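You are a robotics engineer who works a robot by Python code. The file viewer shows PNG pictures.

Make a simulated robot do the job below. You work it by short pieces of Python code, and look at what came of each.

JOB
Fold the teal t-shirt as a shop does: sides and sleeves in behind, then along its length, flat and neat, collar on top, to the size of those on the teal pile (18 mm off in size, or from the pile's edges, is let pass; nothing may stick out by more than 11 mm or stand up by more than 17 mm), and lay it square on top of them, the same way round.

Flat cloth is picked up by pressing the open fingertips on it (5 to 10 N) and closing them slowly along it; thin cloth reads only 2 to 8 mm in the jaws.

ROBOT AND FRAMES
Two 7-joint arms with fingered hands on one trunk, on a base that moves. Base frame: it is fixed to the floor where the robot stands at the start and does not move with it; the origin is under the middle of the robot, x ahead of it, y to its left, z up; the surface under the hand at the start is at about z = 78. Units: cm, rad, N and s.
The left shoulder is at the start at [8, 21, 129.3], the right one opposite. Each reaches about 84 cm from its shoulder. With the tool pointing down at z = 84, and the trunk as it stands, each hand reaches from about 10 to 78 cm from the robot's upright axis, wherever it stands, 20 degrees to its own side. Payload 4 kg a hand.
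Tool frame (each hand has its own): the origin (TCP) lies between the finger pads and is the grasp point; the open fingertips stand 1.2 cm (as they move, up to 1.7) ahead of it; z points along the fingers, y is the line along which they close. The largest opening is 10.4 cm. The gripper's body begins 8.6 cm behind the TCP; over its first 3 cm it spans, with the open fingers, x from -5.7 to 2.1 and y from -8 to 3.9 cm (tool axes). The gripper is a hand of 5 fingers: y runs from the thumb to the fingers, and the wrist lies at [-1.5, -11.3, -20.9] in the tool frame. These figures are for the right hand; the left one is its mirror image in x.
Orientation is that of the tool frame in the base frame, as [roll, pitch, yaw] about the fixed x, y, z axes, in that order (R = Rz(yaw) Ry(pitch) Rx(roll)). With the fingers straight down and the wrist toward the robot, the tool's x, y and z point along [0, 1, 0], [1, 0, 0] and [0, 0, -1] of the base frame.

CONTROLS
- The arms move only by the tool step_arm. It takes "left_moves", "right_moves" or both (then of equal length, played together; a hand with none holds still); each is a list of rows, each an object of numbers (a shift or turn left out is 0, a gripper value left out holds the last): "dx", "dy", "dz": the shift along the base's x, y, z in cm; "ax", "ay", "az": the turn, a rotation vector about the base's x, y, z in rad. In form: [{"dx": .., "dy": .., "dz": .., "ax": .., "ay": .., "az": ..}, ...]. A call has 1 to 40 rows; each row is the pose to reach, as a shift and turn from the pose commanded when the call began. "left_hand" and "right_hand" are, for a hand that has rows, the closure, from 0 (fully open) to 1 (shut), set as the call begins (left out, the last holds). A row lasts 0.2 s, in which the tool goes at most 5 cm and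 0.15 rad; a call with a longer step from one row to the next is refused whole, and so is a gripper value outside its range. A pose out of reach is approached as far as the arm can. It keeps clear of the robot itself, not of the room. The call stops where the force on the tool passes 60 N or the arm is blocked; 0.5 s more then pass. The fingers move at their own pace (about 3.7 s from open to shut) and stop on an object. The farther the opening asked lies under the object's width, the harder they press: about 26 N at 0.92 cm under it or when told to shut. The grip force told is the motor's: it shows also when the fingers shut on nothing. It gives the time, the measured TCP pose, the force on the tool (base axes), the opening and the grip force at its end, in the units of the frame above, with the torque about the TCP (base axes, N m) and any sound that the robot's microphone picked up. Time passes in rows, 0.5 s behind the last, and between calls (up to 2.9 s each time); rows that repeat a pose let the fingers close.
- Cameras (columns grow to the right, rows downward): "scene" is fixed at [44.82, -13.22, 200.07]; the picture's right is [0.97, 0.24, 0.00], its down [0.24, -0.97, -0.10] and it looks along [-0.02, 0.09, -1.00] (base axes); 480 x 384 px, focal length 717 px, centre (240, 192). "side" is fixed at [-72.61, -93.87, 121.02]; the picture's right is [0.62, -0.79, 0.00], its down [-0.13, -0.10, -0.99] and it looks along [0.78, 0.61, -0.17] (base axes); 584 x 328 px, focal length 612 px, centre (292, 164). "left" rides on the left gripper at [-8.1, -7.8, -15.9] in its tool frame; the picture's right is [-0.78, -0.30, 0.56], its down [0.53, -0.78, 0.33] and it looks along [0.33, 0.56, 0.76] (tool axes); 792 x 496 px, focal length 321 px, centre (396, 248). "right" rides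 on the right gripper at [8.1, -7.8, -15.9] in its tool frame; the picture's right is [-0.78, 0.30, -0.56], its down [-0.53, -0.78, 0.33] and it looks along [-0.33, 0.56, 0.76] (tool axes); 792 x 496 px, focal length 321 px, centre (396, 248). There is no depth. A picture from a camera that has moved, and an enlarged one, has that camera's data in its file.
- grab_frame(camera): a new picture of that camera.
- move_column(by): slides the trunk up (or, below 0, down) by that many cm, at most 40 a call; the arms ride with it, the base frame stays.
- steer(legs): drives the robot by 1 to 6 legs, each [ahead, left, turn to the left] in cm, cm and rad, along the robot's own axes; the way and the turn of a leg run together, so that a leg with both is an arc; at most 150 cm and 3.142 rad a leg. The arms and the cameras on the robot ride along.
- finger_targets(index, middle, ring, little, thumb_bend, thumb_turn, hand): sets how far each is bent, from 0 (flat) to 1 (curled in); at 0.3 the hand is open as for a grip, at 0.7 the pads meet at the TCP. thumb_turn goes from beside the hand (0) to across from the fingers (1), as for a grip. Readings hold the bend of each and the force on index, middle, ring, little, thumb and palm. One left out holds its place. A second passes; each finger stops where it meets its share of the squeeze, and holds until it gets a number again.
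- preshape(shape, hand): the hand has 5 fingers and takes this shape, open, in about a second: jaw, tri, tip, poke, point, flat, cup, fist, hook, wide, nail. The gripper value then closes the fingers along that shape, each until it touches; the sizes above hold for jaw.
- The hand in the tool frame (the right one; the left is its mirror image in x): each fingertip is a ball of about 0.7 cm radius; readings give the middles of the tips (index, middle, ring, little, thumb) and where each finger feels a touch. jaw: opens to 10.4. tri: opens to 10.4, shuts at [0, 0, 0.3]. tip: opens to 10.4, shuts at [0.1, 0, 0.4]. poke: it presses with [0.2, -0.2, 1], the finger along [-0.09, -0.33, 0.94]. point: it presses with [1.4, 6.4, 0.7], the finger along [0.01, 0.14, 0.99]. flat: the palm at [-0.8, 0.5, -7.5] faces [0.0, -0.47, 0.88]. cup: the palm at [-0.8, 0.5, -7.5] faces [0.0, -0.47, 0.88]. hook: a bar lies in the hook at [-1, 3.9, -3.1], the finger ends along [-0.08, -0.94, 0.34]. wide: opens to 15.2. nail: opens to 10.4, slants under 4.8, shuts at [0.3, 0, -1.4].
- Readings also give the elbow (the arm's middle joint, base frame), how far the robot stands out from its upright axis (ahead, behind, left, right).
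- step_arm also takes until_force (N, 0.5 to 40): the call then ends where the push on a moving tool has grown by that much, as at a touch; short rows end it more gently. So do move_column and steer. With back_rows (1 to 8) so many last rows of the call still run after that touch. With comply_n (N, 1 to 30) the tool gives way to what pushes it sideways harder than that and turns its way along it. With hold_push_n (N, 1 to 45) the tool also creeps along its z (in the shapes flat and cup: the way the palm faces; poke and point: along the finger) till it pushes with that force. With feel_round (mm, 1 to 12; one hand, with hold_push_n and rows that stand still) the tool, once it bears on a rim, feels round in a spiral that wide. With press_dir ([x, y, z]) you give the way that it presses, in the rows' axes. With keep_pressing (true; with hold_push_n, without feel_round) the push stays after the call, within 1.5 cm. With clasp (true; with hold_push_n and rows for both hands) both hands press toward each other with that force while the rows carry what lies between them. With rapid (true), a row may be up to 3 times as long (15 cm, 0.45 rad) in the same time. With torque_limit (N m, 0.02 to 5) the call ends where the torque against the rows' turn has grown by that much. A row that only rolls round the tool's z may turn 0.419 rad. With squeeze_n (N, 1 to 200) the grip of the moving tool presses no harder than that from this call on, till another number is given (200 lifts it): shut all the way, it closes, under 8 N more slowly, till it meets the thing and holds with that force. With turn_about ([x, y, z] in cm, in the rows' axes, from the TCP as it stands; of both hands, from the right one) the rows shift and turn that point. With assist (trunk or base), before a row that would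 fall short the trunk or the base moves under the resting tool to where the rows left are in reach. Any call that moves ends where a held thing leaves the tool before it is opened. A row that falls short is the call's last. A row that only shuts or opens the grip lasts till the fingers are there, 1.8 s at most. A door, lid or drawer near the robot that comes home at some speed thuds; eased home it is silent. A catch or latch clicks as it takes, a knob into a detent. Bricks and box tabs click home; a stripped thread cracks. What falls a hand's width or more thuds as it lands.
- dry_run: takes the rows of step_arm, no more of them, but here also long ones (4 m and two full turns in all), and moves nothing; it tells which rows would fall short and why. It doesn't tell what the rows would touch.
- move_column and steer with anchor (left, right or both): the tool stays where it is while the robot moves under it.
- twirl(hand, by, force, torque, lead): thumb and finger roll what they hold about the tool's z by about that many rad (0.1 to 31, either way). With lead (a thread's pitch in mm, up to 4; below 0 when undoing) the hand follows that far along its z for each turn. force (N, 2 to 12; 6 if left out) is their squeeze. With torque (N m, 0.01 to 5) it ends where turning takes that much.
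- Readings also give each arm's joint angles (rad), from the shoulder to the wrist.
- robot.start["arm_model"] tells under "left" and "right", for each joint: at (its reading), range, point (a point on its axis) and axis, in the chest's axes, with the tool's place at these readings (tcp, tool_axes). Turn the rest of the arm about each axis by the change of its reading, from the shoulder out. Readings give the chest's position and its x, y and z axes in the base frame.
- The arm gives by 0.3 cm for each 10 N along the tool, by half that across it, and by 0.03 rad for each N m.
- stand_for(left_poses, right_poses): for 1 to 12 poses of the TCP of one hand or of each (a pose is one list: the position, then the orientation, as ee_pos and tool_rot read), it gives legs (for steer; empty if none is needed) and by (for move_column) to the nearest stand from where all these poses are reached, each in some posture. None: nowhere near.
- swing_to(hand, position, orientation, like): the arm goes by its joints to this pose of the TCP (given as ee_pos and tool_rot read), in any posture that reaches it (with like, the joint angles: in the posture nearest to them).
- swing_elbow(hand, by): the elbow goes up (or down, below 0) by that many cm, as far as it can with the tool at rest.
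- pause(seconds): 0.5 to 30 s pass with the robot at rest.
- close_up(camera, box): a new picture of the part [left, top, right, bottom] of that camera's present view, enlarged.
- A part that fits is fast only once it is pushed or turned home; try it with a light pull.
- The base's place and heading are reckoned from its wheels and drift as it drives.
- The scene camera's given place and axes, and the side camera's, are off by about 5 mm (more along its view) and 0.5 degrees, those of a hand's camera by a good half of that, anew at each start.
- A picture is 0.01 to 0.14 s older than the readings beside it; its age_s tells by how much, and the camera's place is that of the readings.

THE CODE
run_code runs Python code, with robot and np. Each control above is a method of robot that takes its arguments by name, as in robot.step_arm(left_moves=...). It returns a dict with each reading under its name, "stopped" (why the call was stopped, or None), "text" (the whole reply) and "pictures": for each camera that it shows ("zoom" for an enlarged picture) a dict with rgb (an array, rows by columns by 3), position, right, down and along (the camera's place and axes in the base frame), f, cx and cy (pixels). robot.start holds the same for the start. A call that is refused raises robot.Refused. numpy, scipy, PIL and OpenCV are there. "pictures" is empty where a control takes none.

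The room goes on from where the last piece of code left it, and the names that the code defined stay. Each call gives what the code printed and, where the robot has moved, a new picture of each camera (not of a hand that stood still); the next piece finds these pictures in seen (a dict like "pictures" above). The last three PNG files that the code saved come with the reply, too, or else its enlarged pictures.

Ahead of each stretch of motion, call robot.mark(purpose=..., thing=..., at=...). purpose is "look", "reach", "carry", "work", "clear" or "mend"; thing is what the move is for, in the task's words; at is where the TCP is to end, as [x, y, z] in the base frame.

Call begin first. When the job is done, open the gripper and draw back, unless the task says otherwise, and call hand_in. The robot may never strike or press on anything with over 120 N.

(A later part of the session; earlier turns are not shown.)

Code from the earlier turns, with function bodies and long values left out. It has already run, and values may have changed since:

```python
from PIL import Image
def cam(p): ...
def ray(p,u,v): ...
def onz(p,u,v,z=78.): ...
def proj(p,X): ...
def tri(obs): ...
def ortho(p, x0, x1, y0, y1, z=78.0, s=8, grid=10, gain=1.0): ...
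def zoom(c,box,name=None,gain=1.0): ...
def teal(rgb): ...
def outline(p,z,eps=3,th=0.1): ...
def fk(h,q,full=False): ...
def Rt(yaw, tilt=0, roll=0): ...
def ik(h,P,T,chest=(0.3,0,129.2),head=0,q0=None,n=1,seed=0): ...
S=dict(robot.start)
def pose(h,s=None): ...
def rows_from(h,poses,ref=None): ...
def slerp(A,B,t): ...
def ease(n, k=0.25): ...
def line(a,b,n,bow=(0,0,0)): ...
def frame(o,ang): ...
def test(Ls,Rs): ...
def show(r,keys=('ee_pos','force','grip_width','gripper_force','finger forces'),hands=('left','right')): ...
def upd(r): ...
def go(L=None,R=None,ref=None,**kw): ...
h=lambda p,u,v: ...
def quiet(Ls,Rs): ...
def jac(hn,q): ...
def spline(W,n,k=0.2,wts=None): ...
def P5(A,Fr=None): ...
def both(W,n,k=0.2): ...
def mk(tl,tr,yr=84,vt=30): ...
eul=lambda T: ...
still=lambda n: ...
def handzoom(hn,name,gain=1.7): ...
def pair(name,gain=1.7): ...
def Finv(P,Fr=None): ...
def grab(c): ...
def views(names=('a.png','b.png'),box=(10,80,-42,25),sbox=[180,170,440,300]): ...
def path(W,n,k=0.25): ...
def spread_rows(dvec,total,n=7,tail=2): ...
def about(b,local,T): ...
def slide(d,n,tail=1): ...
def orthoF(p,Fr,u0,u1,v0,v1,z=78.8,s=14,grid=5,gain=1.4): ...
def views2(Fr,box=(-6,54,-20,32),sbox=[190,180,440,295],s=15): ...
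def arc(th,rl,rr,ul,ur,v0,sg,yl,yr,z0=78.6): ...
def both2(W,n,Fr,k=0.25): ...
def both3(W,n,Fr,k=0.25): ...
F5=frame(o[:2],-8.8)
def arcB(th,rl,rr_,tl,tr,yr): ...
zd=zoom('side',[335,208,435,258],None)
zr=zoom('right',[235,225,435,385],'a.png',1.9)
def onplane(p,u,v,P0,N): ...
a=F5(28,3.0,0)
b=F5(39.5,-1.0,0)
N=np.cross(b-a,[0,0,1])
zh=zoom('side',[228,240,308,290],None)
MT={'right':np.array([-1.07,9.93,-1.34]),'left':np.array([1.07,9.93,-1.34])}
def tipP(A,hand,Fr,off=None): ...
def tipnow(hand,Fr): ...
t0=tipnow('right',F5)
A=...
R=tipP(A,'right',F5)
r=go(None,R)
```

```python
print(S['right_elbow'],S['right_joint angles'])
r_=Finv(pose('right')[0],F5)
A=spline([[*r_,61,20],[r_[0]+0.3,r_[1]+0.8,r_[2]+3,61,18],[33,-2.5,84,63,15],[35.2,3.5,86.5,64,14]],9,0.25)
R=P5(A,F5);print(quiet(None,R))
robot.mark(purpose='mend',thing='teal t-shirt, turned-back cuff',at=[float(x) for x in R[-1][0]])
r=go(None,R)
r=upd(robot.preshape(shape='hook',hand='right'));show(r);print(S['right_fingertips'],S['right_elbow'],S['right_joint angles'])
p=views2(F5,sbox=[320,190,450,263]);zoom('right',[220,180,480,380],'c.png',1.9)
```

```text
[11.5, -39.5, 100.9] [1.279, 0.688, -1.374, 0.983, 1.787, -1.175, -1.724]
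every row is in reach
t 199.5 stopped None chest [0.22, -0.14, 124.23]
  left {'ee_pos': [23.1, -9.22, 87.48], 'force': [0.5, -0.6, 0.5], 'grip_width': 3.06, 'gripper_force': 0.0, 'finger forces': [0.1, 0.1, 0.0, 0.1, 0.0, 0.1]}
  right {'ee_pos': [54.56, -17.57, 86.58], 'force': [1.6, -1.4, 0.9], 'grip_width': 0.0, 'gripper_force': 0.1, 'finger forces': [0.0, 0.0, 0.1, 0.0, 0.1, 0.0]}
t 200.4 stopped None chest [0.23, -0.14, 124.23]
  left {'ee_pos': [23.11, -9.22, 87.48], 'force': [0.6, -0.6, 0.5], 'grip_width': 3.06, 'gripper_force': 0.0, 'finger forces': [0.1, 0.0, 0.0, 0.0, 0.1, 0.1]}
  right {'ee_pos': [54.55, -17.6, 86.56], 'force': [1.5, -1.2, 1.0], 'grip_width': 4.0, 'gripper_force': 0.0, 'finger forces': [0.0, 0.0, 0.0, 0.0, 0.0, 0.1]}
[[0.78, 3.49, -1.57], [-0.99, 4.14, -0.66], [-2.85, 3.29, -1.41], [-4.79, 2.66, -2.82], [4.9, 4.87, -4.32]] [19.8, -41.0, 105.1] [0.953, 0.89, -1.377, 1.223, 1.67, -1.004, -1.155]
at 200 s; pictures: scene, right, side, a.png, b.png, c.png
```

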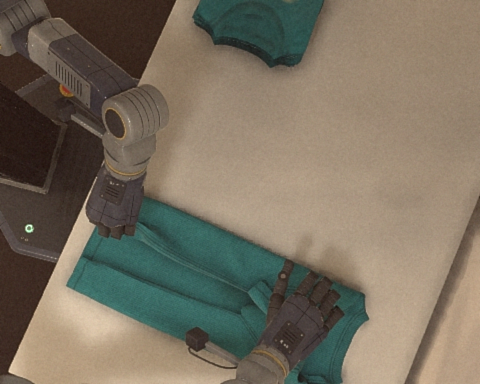

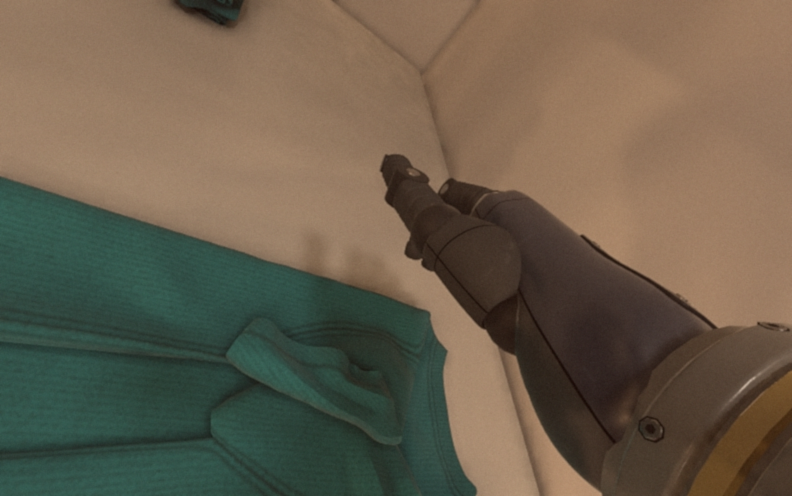

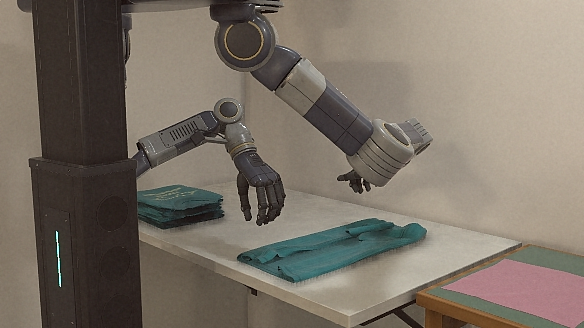

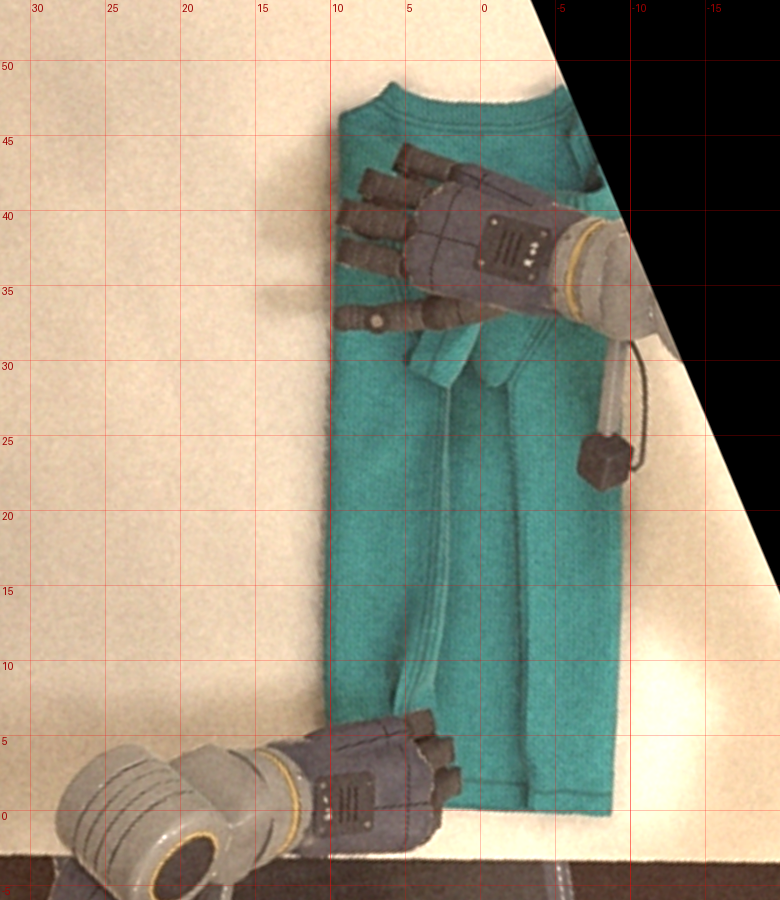

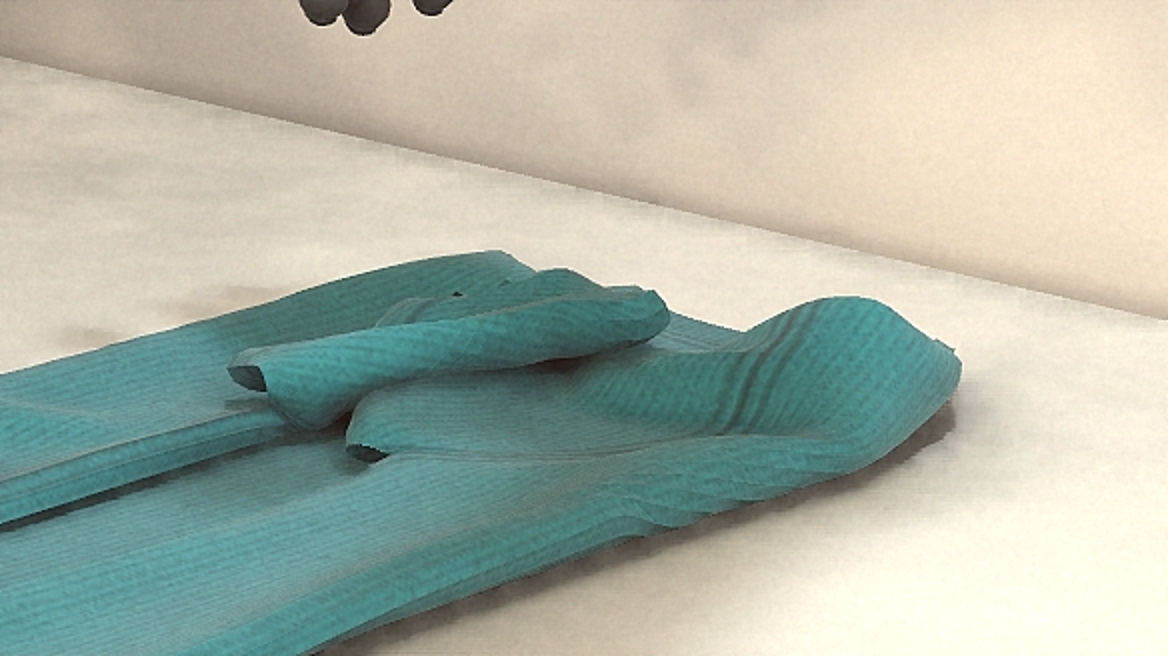

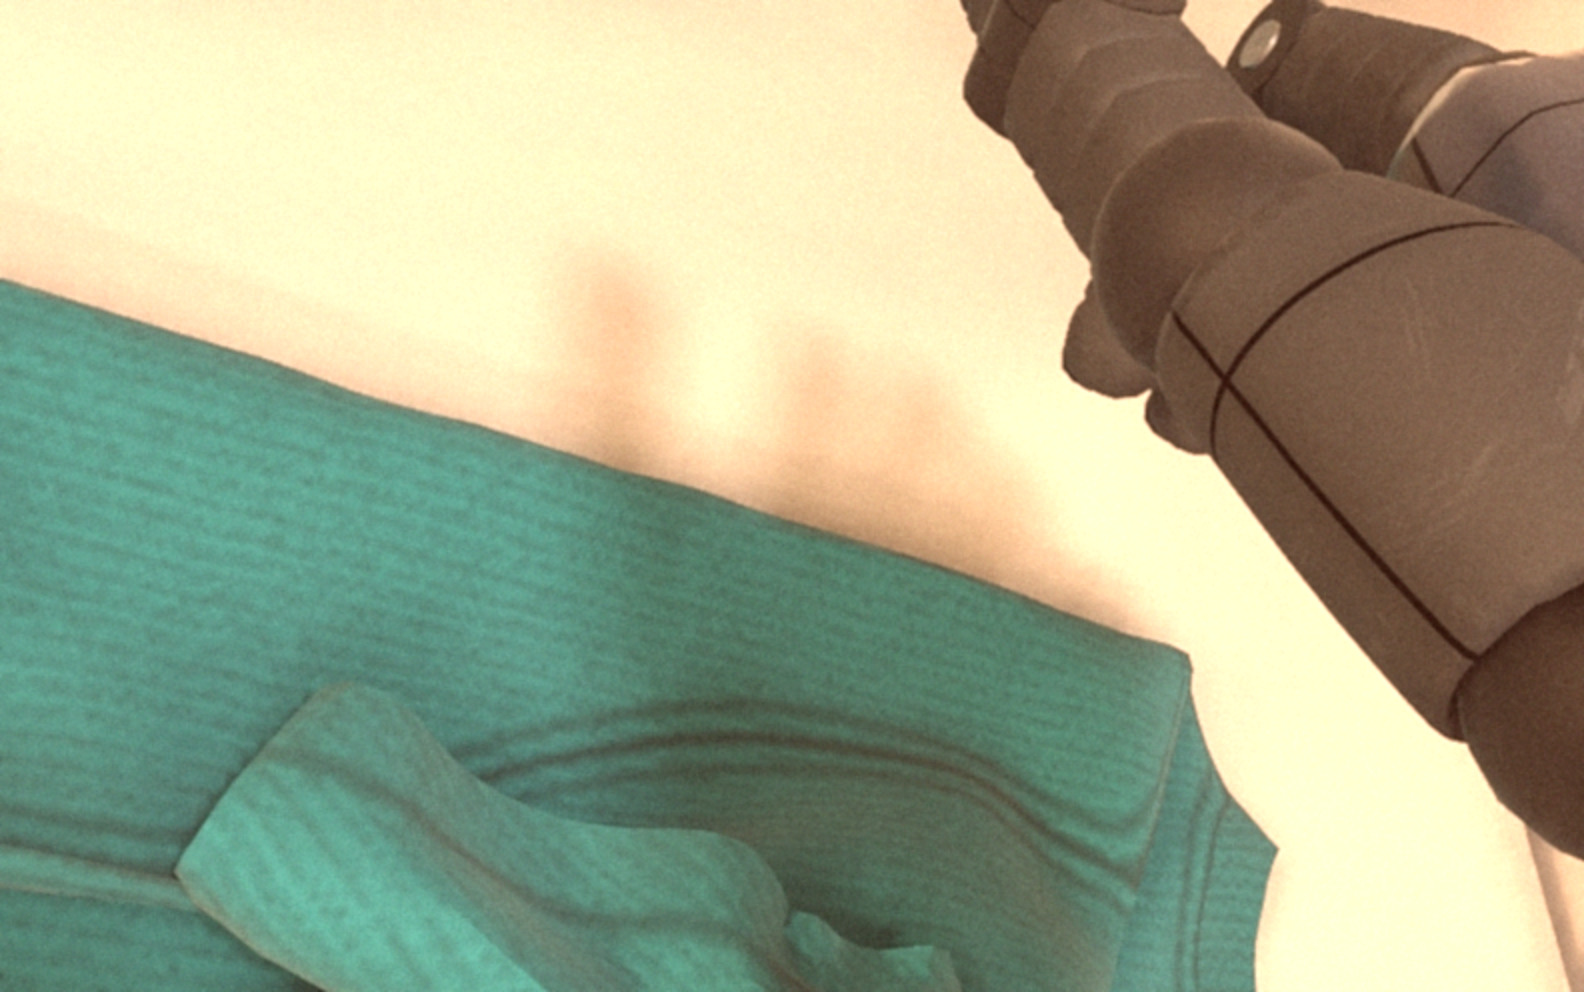

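```python
HK=np.array([-0.99,4.14,-0.66])
def tipnow(hand,Fr,off):
    P,T=pose(hand);return Finv(P+T@off-np.array([0,0,0.7]),Fr)
t0=tipnow('right',F5,HK);print(t0)
A=spline([[*t0,64,14],[37.0,6.6,82,64,19],[36.8,6.1,79.8,64,20],[36.3,4.5,79.6,64,20],[35.7,2.5,79.75,64,20],[34.7,-0.8,80.0,64,20]],18,0.2,[4.,3.,2.,2.5,4.])
R=tipP(A,'right',F5,HK);print(quiet(None,R))
robot.mark(purpose='mend',thing='teal t-shirt, turned-back cuff',at=[float(x) for x in R[-1][0]])
r=go(None,R)
p=views2(F5,sbox=[320,190,450,263]);zoom('right',[250,130,510,330],'c.png',1.9)
```

```text
[37.32  6.9  87.52]
every row is in reach
t 204.4 stopped None chest [0.2, -0.16, 124.19]
  left {'ee_pos': [23.1, -9.22, 87.46], 'force': [0.5, -0.2, 0.6], 'grip_width': 3.06, 'gripper_force': 0.1, 'finger forces': [0.0, 0.0, 0.1, 0.1, 0.0, 0.0]}
  right {'ee_pos': [50.86, -24.63, 78.56], 'force': [1.7, 1.0, 0.5], 'grip_width': 3.98, 'gripper_force': 0.2, 'finger forces': [0.0, 0.0, 0.0, 0.0, 0.0, 0.0]}
at 204 s; pictures: scene, right, side, a.png, b.png, c.png
```

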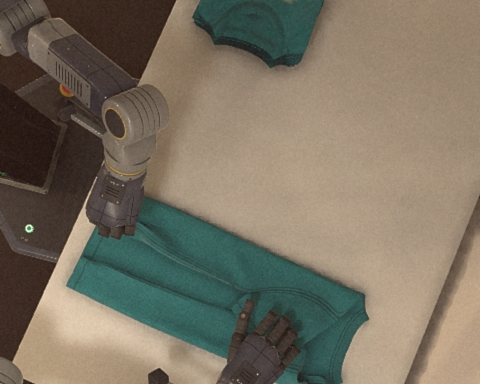

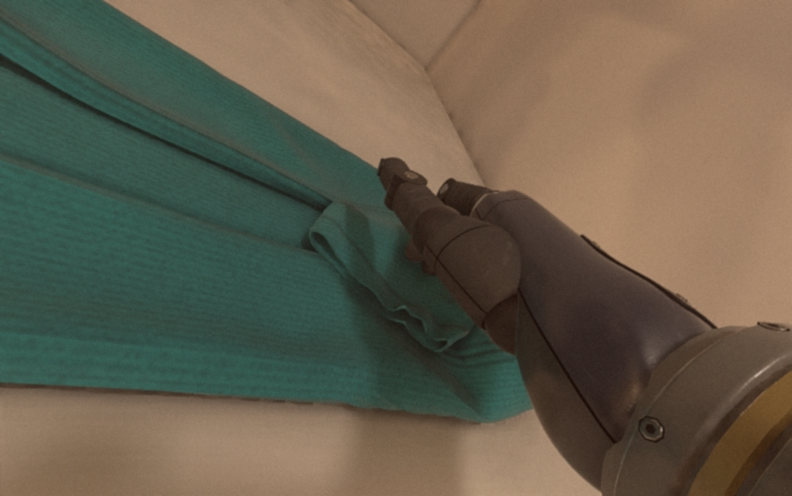

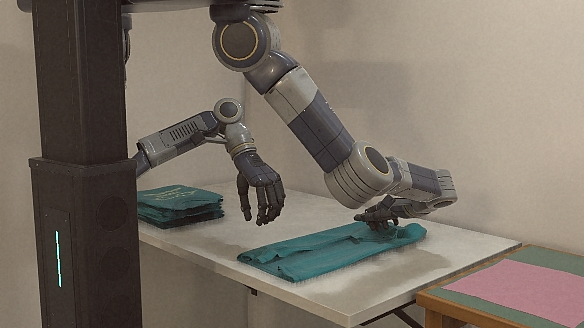

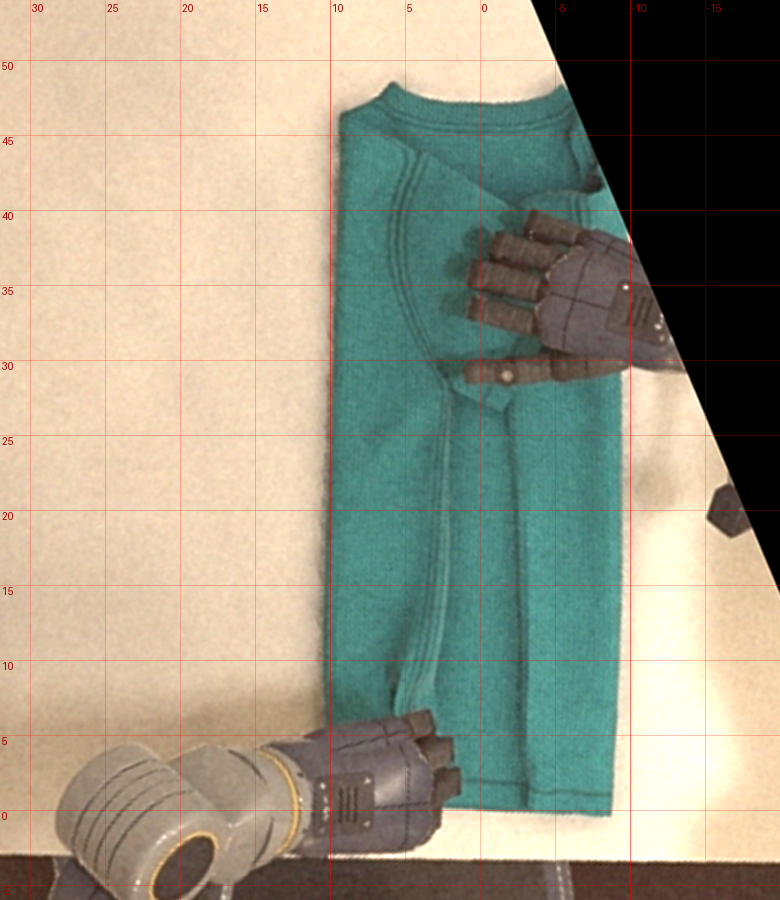

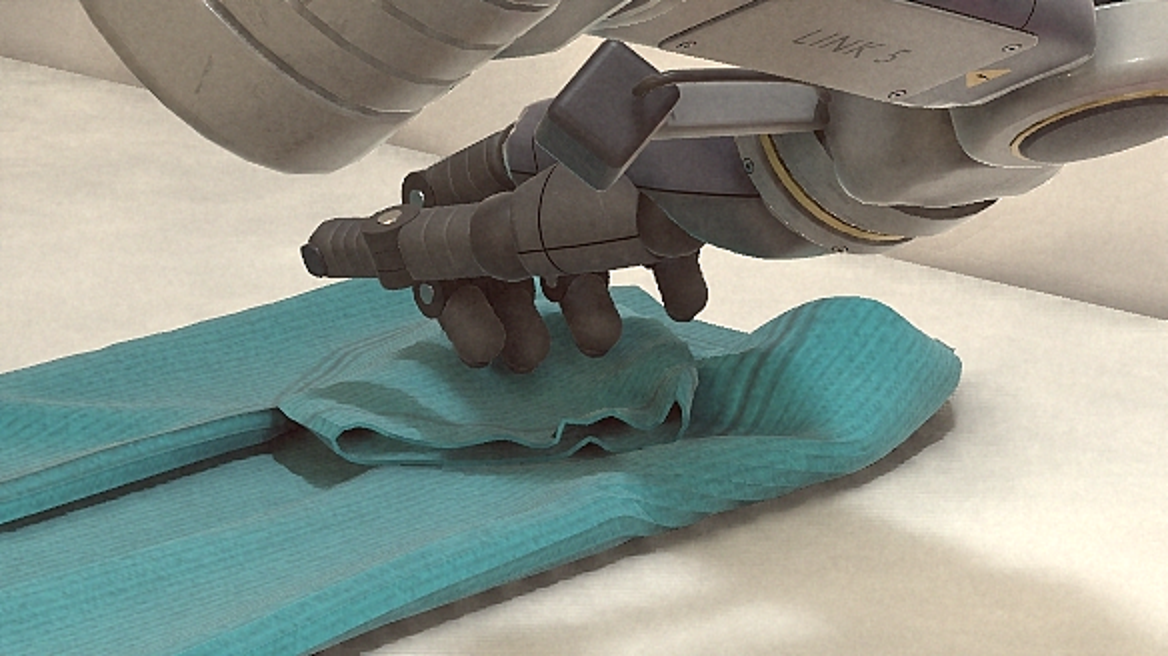

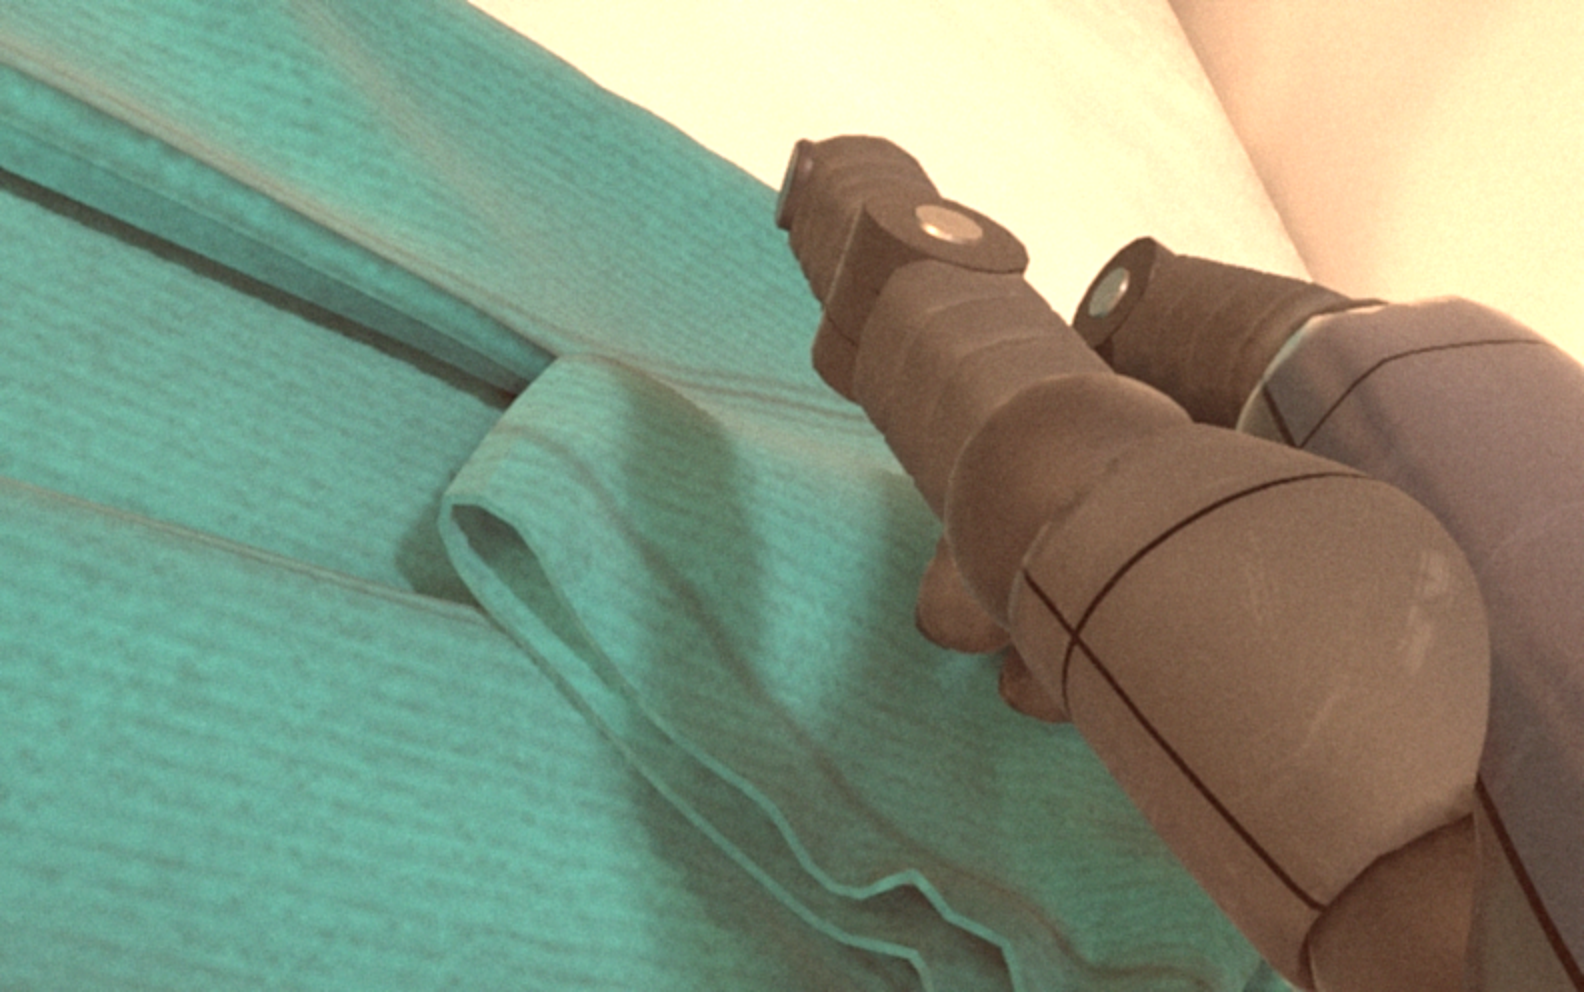

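```python
c=proj(grab('scene'),np.array([F5(43,-5,80)]))[0];print(c)
zs=zoom('scene',[int(c[0]-45),312,int(c[0]+45),384],'a.png',1.9)
zoom('side',[385,212,435,240],'b.png',1.6)
zoom('right',[400,280,580,440],'c.png',2.0)
```

```text
[314.55036387 368.02836847]
at 204 s; pictures: a.png, b.png, c.png
```

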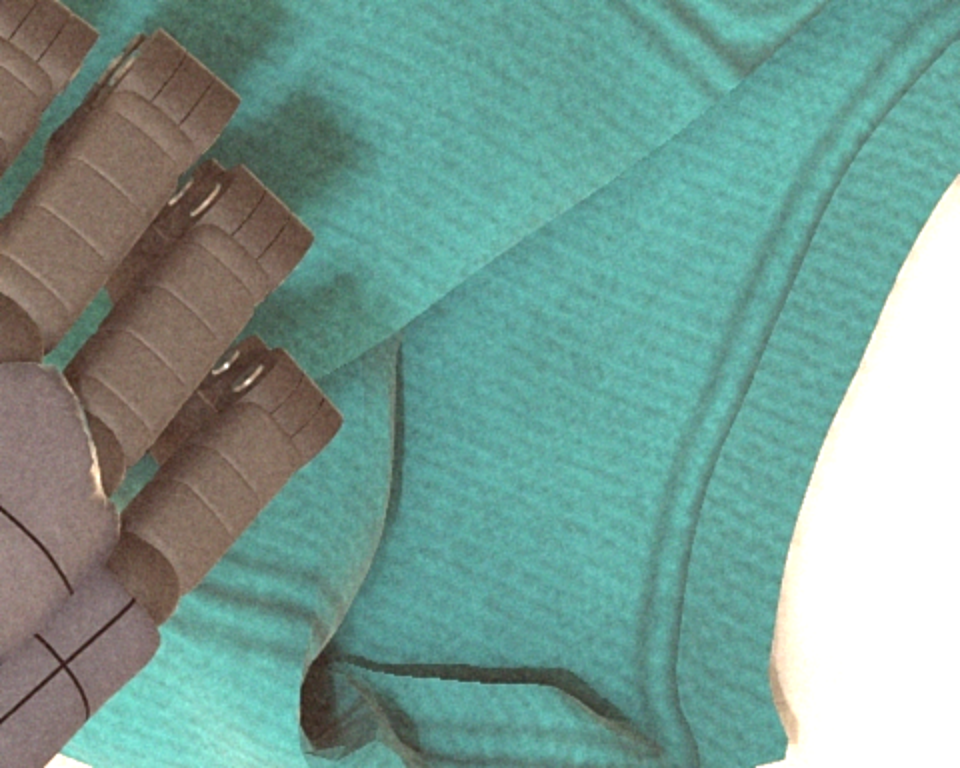

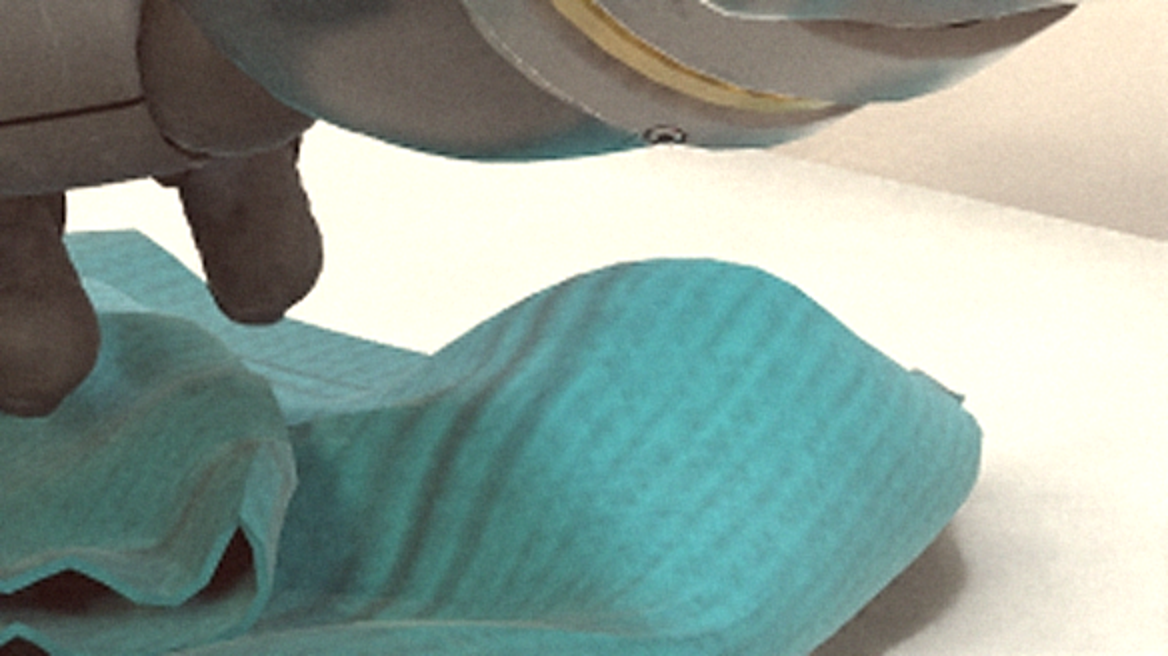

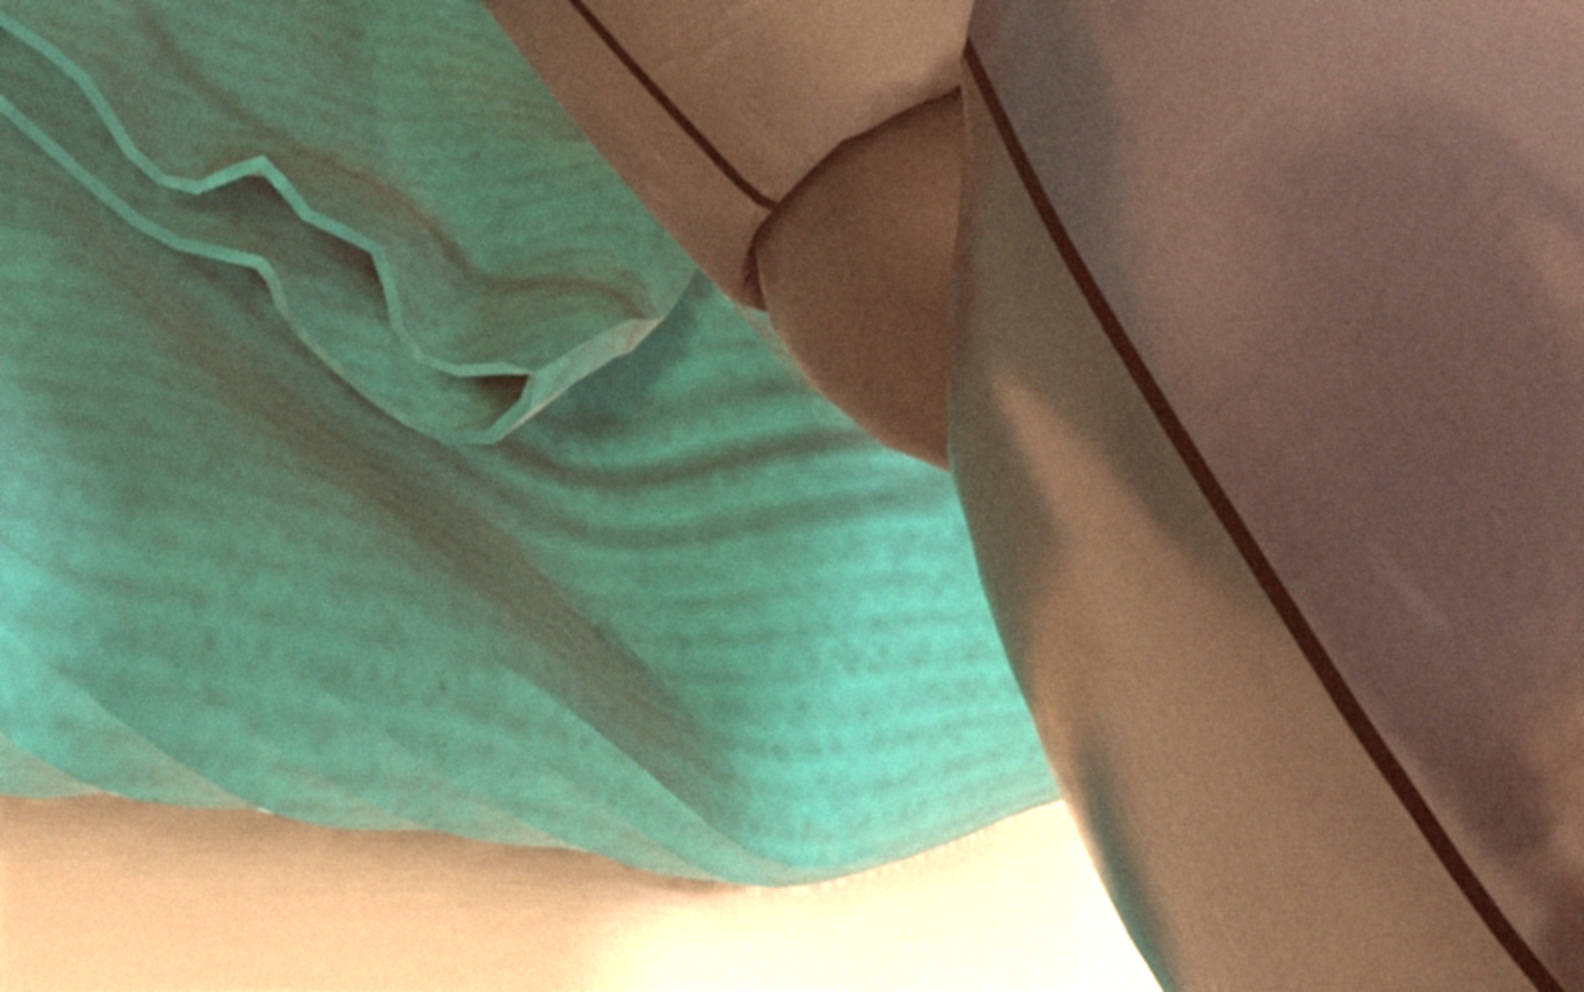

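```python
r_=Finv(pose('right')[0],F5)
tg=tipP([[41.2,-3.2,85.5,80,23]],'right',F5)[0];tf=Finv(tg[0],F5);print(r_,tf)
A=spline([[*r_,64,20],[r_[0]+0.2,r_[1]-0.3,r_[2]+3.0,65,20],[37,-8.5,84.5,73,21],[tf[0],tf[1],84.3,80,22]],8,0.25)
R=P5(A,F5);print(quiet(None,R))
robot.mark(purpose='work',thing='teal t-shirt, press the shoulder fold flat',at=[float(x) for x in tg[0]])
r=go(None,R)
r=upd(robot.preshape(shape='flat',hand='right'))
t0=tipnow('right',F5,MT['right']);print(t0,S['right_elbow'])
R=tipP(spline([[*t0,80,22],[41.2,-3.2,82,80,25],[41.2,-3.2,78.6,80,25]],9,0.25),'right',F5);print(quiet(None,R))
p=views2(F5,sbox=[320,190,450,263]);zoom('right',[250,130,600,400],'c.png',1.9)
```

```text
[32.65 -3.99 78.56] [ 39.95 -11.79  81.09]
right hand would fall short: row 8 (row 8: joint 4 at its end (1 is at the shoulder); short by 1.0 cm and 0.035 rad; the last pose is in reach with the trunk moved by -5.0 cm; with assist the robot looks for a place from which the rows are in reach)
t 207.2 stopped None chest [0.24, -0.19, 124.19]
  left {'ee_pos': [23.14, -9.24, 87.46], 'force': [-0.2, -1.2, 0.4], 'grip_width': 3.06, 'gripper_force': 0.2, 'finger forces': [0.1, 0.0, 0.0, 0.0, 0.0, 0.0]}
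  right {'ee_pos': [56.24, -32.7, 84.51], 'force': [2.7, 0.9, -0.4], 'grip_width': 3.98, 'gripper_force': 0.1, 'finger forces': [0.0, 0.0, 0.0, 0.0, 0.0, 0.0]}
[40.75 -2.39 88.68] [28.6, -38.1, 110.6]
right hand would fall short: row 1, 2, 3, 4, 5, 6, 7, 8, 9 (row 1: joint 4 at its end (1 is at the shoulder); short by 0.6 cm and 0.035 rad; the last pose is in reach with the trunk moved by -15.0 cm; with assist the robot looks for a place from which the rows
at 208 s; pictures: scene, right, side, a.png, b.png, c.png
```

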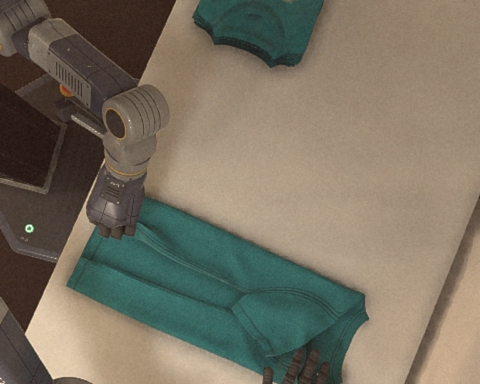

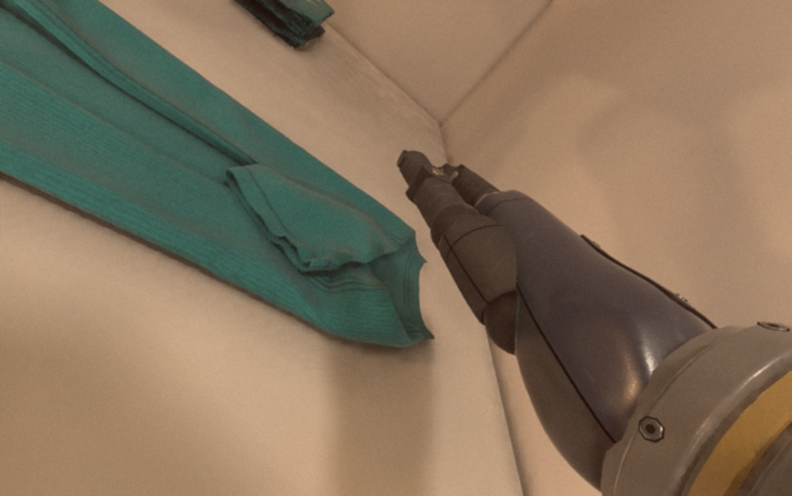

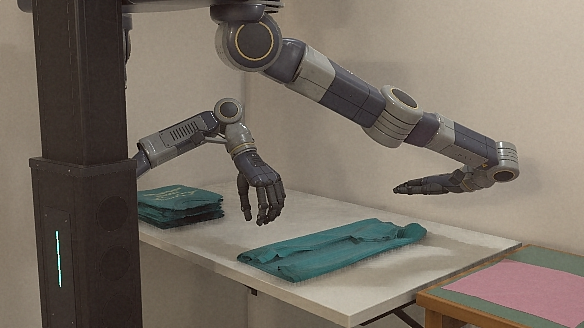

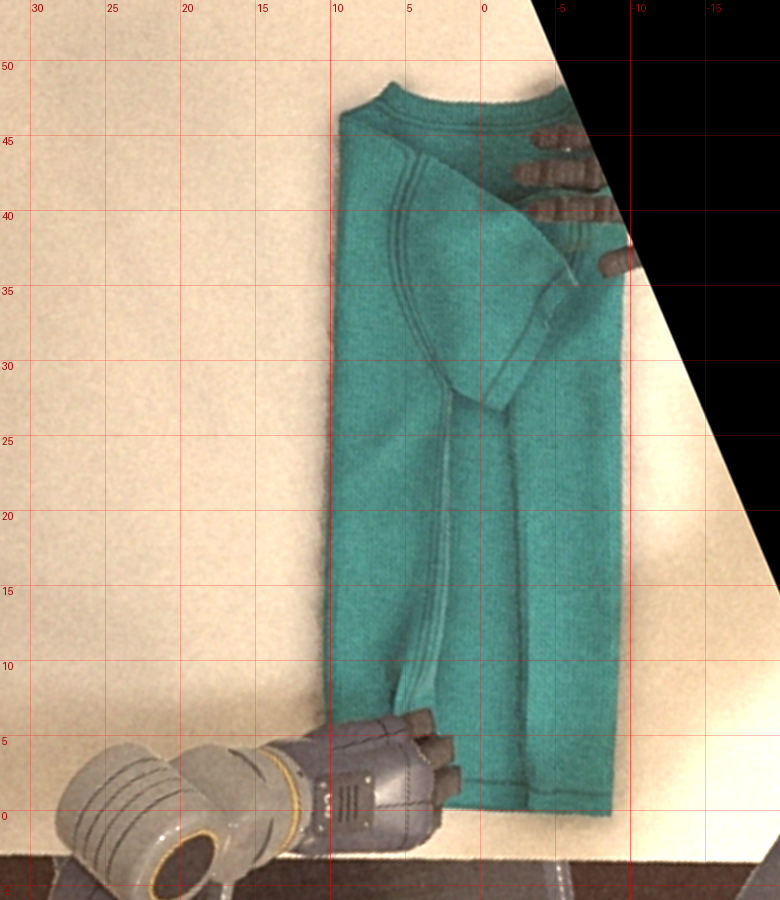

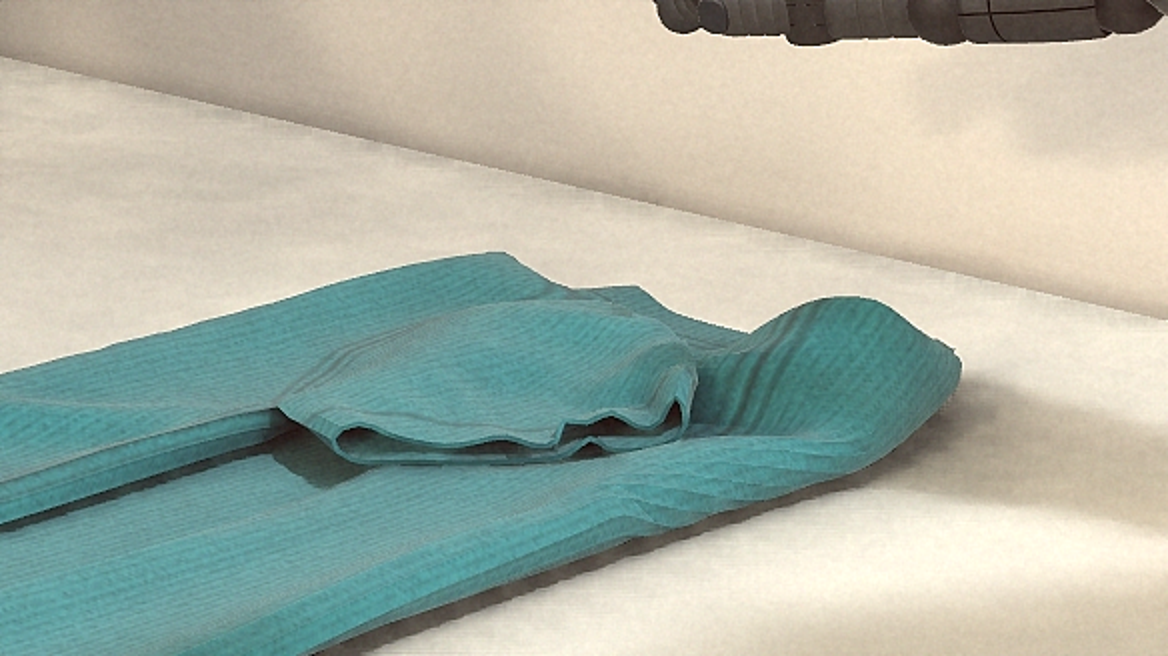

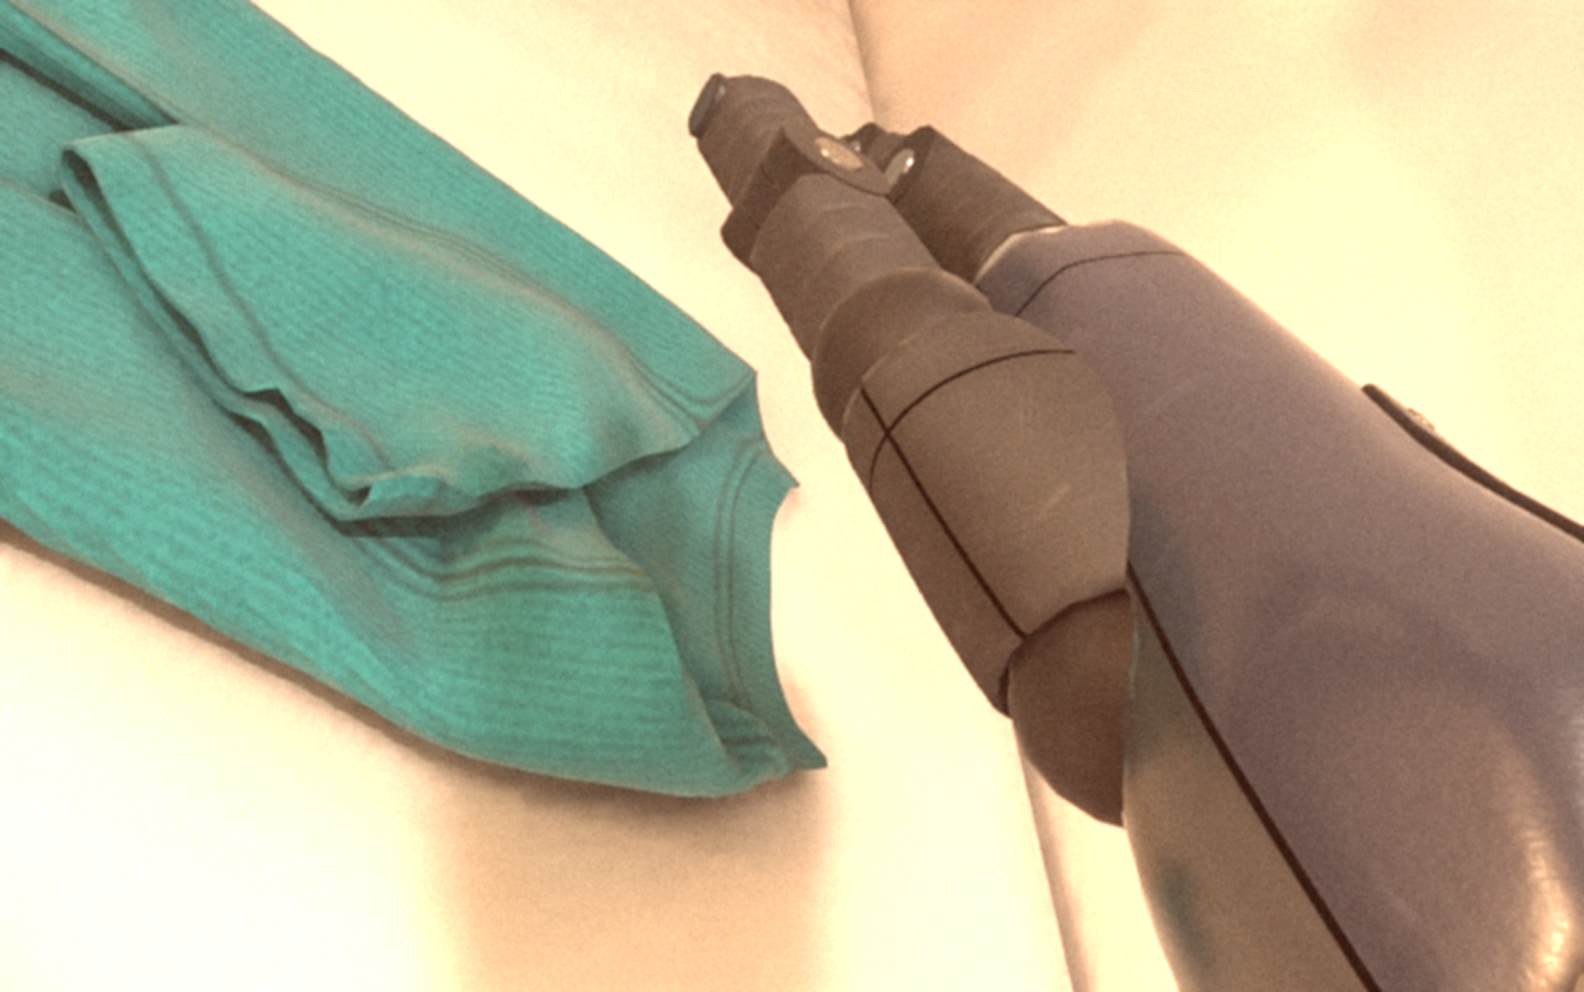

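```python
zr=zoom('right',[200,140,480,380],None)
a=orthoF(zr,F5,24,52,-14,12,z=78.6,s=26,grid=2,gain=1.9);b=orthoF(zr,F5,24,52,-14,12,z=81,s=26,grid=2,gain=1.9)
Image.fromarray(np.hstack([np.array(a),np.array(b)])).save('a.png')
print(zr['position'],Finv(zr['position'],F5))
t0=tipnow('right',F5,MT['right']);print(t0,eul(pose('right')[1]))
for yaw in (60,50,40,30):
    R=tipP(spline([[*t0,78,22],[42.5,-4.5,84,yaw,25],[42.5,-4.5,78.6,yaw,25]],10,0.25),'right',F5);print(yaw,quiet(None,R))
```

```text
[ 45.65 -43.79  96.32] [ 30.43 -23.72  96.32]
[40.75 -2.39 88.68] [2.763, 0.0, 2.936]
60 right hand would fall short: row 9, 10 (row 9: joint 4 at its end (1 is at the shoulder); short by 0.6 cm and 0.0 rad; the last pose is in reach with the trunk moved by -10.0 cm; with assist the robot looks for a place from which the rows are in reach)
50 every row is in reach
40 every row is in reach
30 every row is in reach
at 208 s; pictures: scene, side, a.png
```

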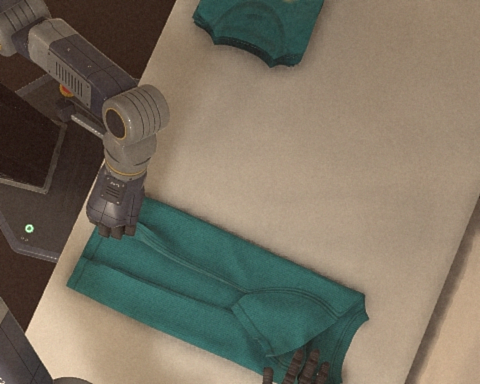

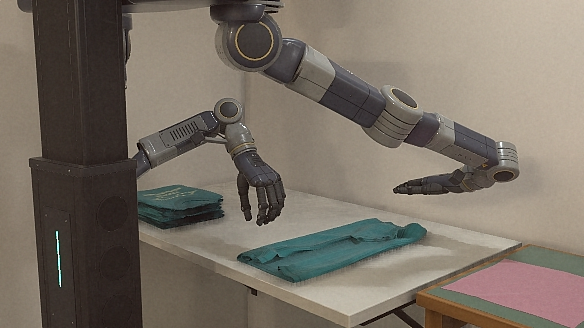

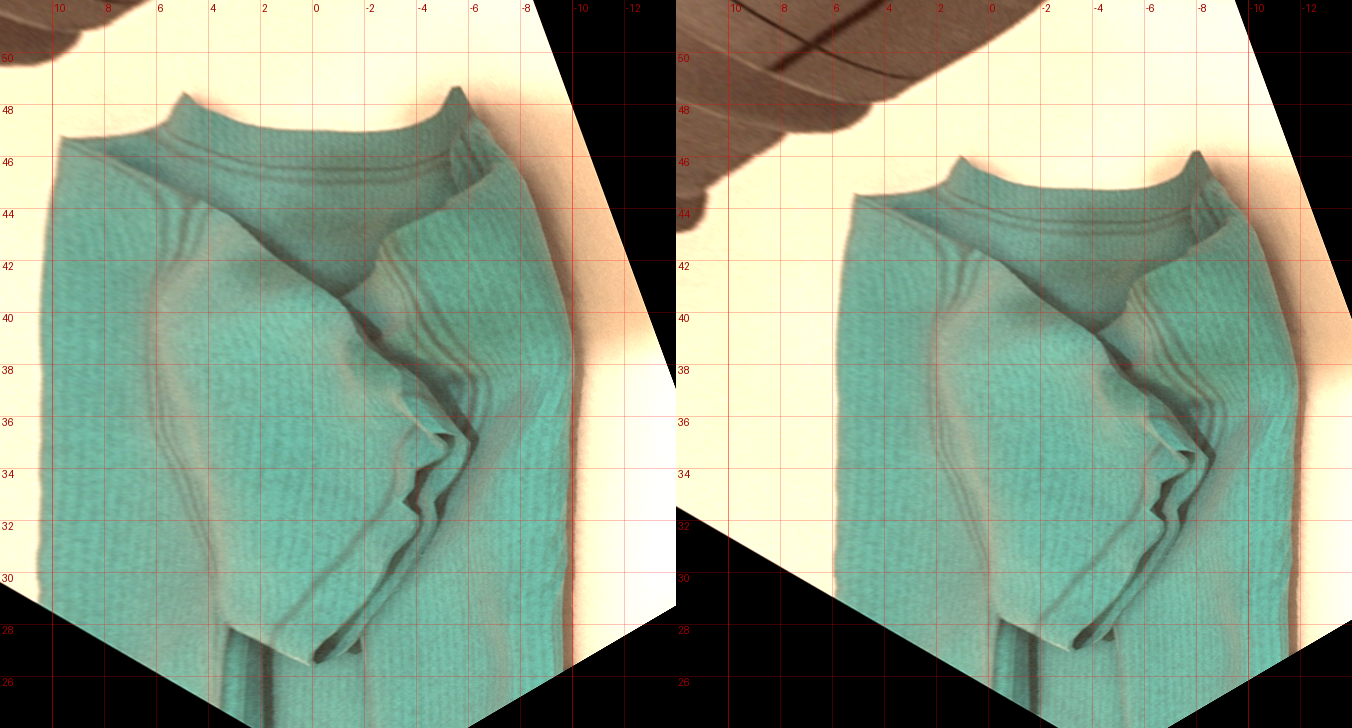

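```python
R=tipP(spline([[*t0,78,22],[42.3,-3.9,85.5,56,24],[42.6,-4.3,81.5,48,25]],8,0.25),'right',F5);print(quiet(None,R))
tg=tipP([[42.6,-4.3,78.5,48,25]],'right',F5)[0]
robot.mark(purpose='work',thing='teal t-shirt, press the shoulder fold flat',at=[float(x) for x in tg[0]])
r=go(None,R)
print(tipnow('right',F5,MT['right']),S['right_elbow'])
r=upd(robot.step_arm(right_moves=[dict(dz=-0.4*(i+1)) for i in range(8)],until_force=18));show(r)
print(tipnow('right',F5,MT['right']),S['right_elbow'],S['right_fingertips']);print([l for l in r['text'].split('\n') if 'touch' in l])
p=views2(F5,sbox=[320,190,500,291]);zoom('right',[250,100,600,400],'c.png',1.9)
```

```text
every row is in reach
t 210.6 stopped None chest [0.2, -0.17, 124.23]
  left {'ee_pos': [23.15, -9.23, 87.45], 'force': [-0.2, -1.3, 0.6], 'grip_width': 3.06, 'gripper_force': 0.0, 'finger forces': [0.0, 0.0, 0.1, 0.0, 0.0, 0.1]}
  right {'ee_pos': [54.17, -32.02, 76.81], 'force': [0.9, 0.4, 0.9], 'grip_width': 9.59, 'gripper_force': 0.1, 'finger forces': [0.2, 0.0, 0.1, 0.0, 0.0, 0.0]}
[42.58 -4.29 81.47] [15.3, -38.9, 101.2]
t 212.6 stopped None chest [0.21, -0.17, 124.23]
  left {'ee_pos': [23.15, -9.22, 87.45], 'force': [-0.2, -1.2, 0.6], 'grip_width': 3.06, 'gripper_force': 0.1, 'finger forces': [0.0, 0.0, 0.0, 0.0, 0.0, 0.0]}
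  right {'ee_pos': [54.18, -32.07, 73.62], 'force': [2.7, 0.0, 2.0], 'grip_width': 9.59, 'gripper_force': 0.1, 'finger forces': [0.0, 0.0, 0.0, 0.0, 0.1, 0.0]}
[42.6  -4.33 78.28] [17.0, -37.8, 101.0] [[1.09, 9.58, -2.52], [-1.22, 10.6, -1.9], [-3.31, 9.83, -2.34], [-5.59, 7.45, -3.63], [3.95, 5.61, -4.71]]
[]
at 213 s; pictures: scene, right, side, a.png, b.png, c.png
```

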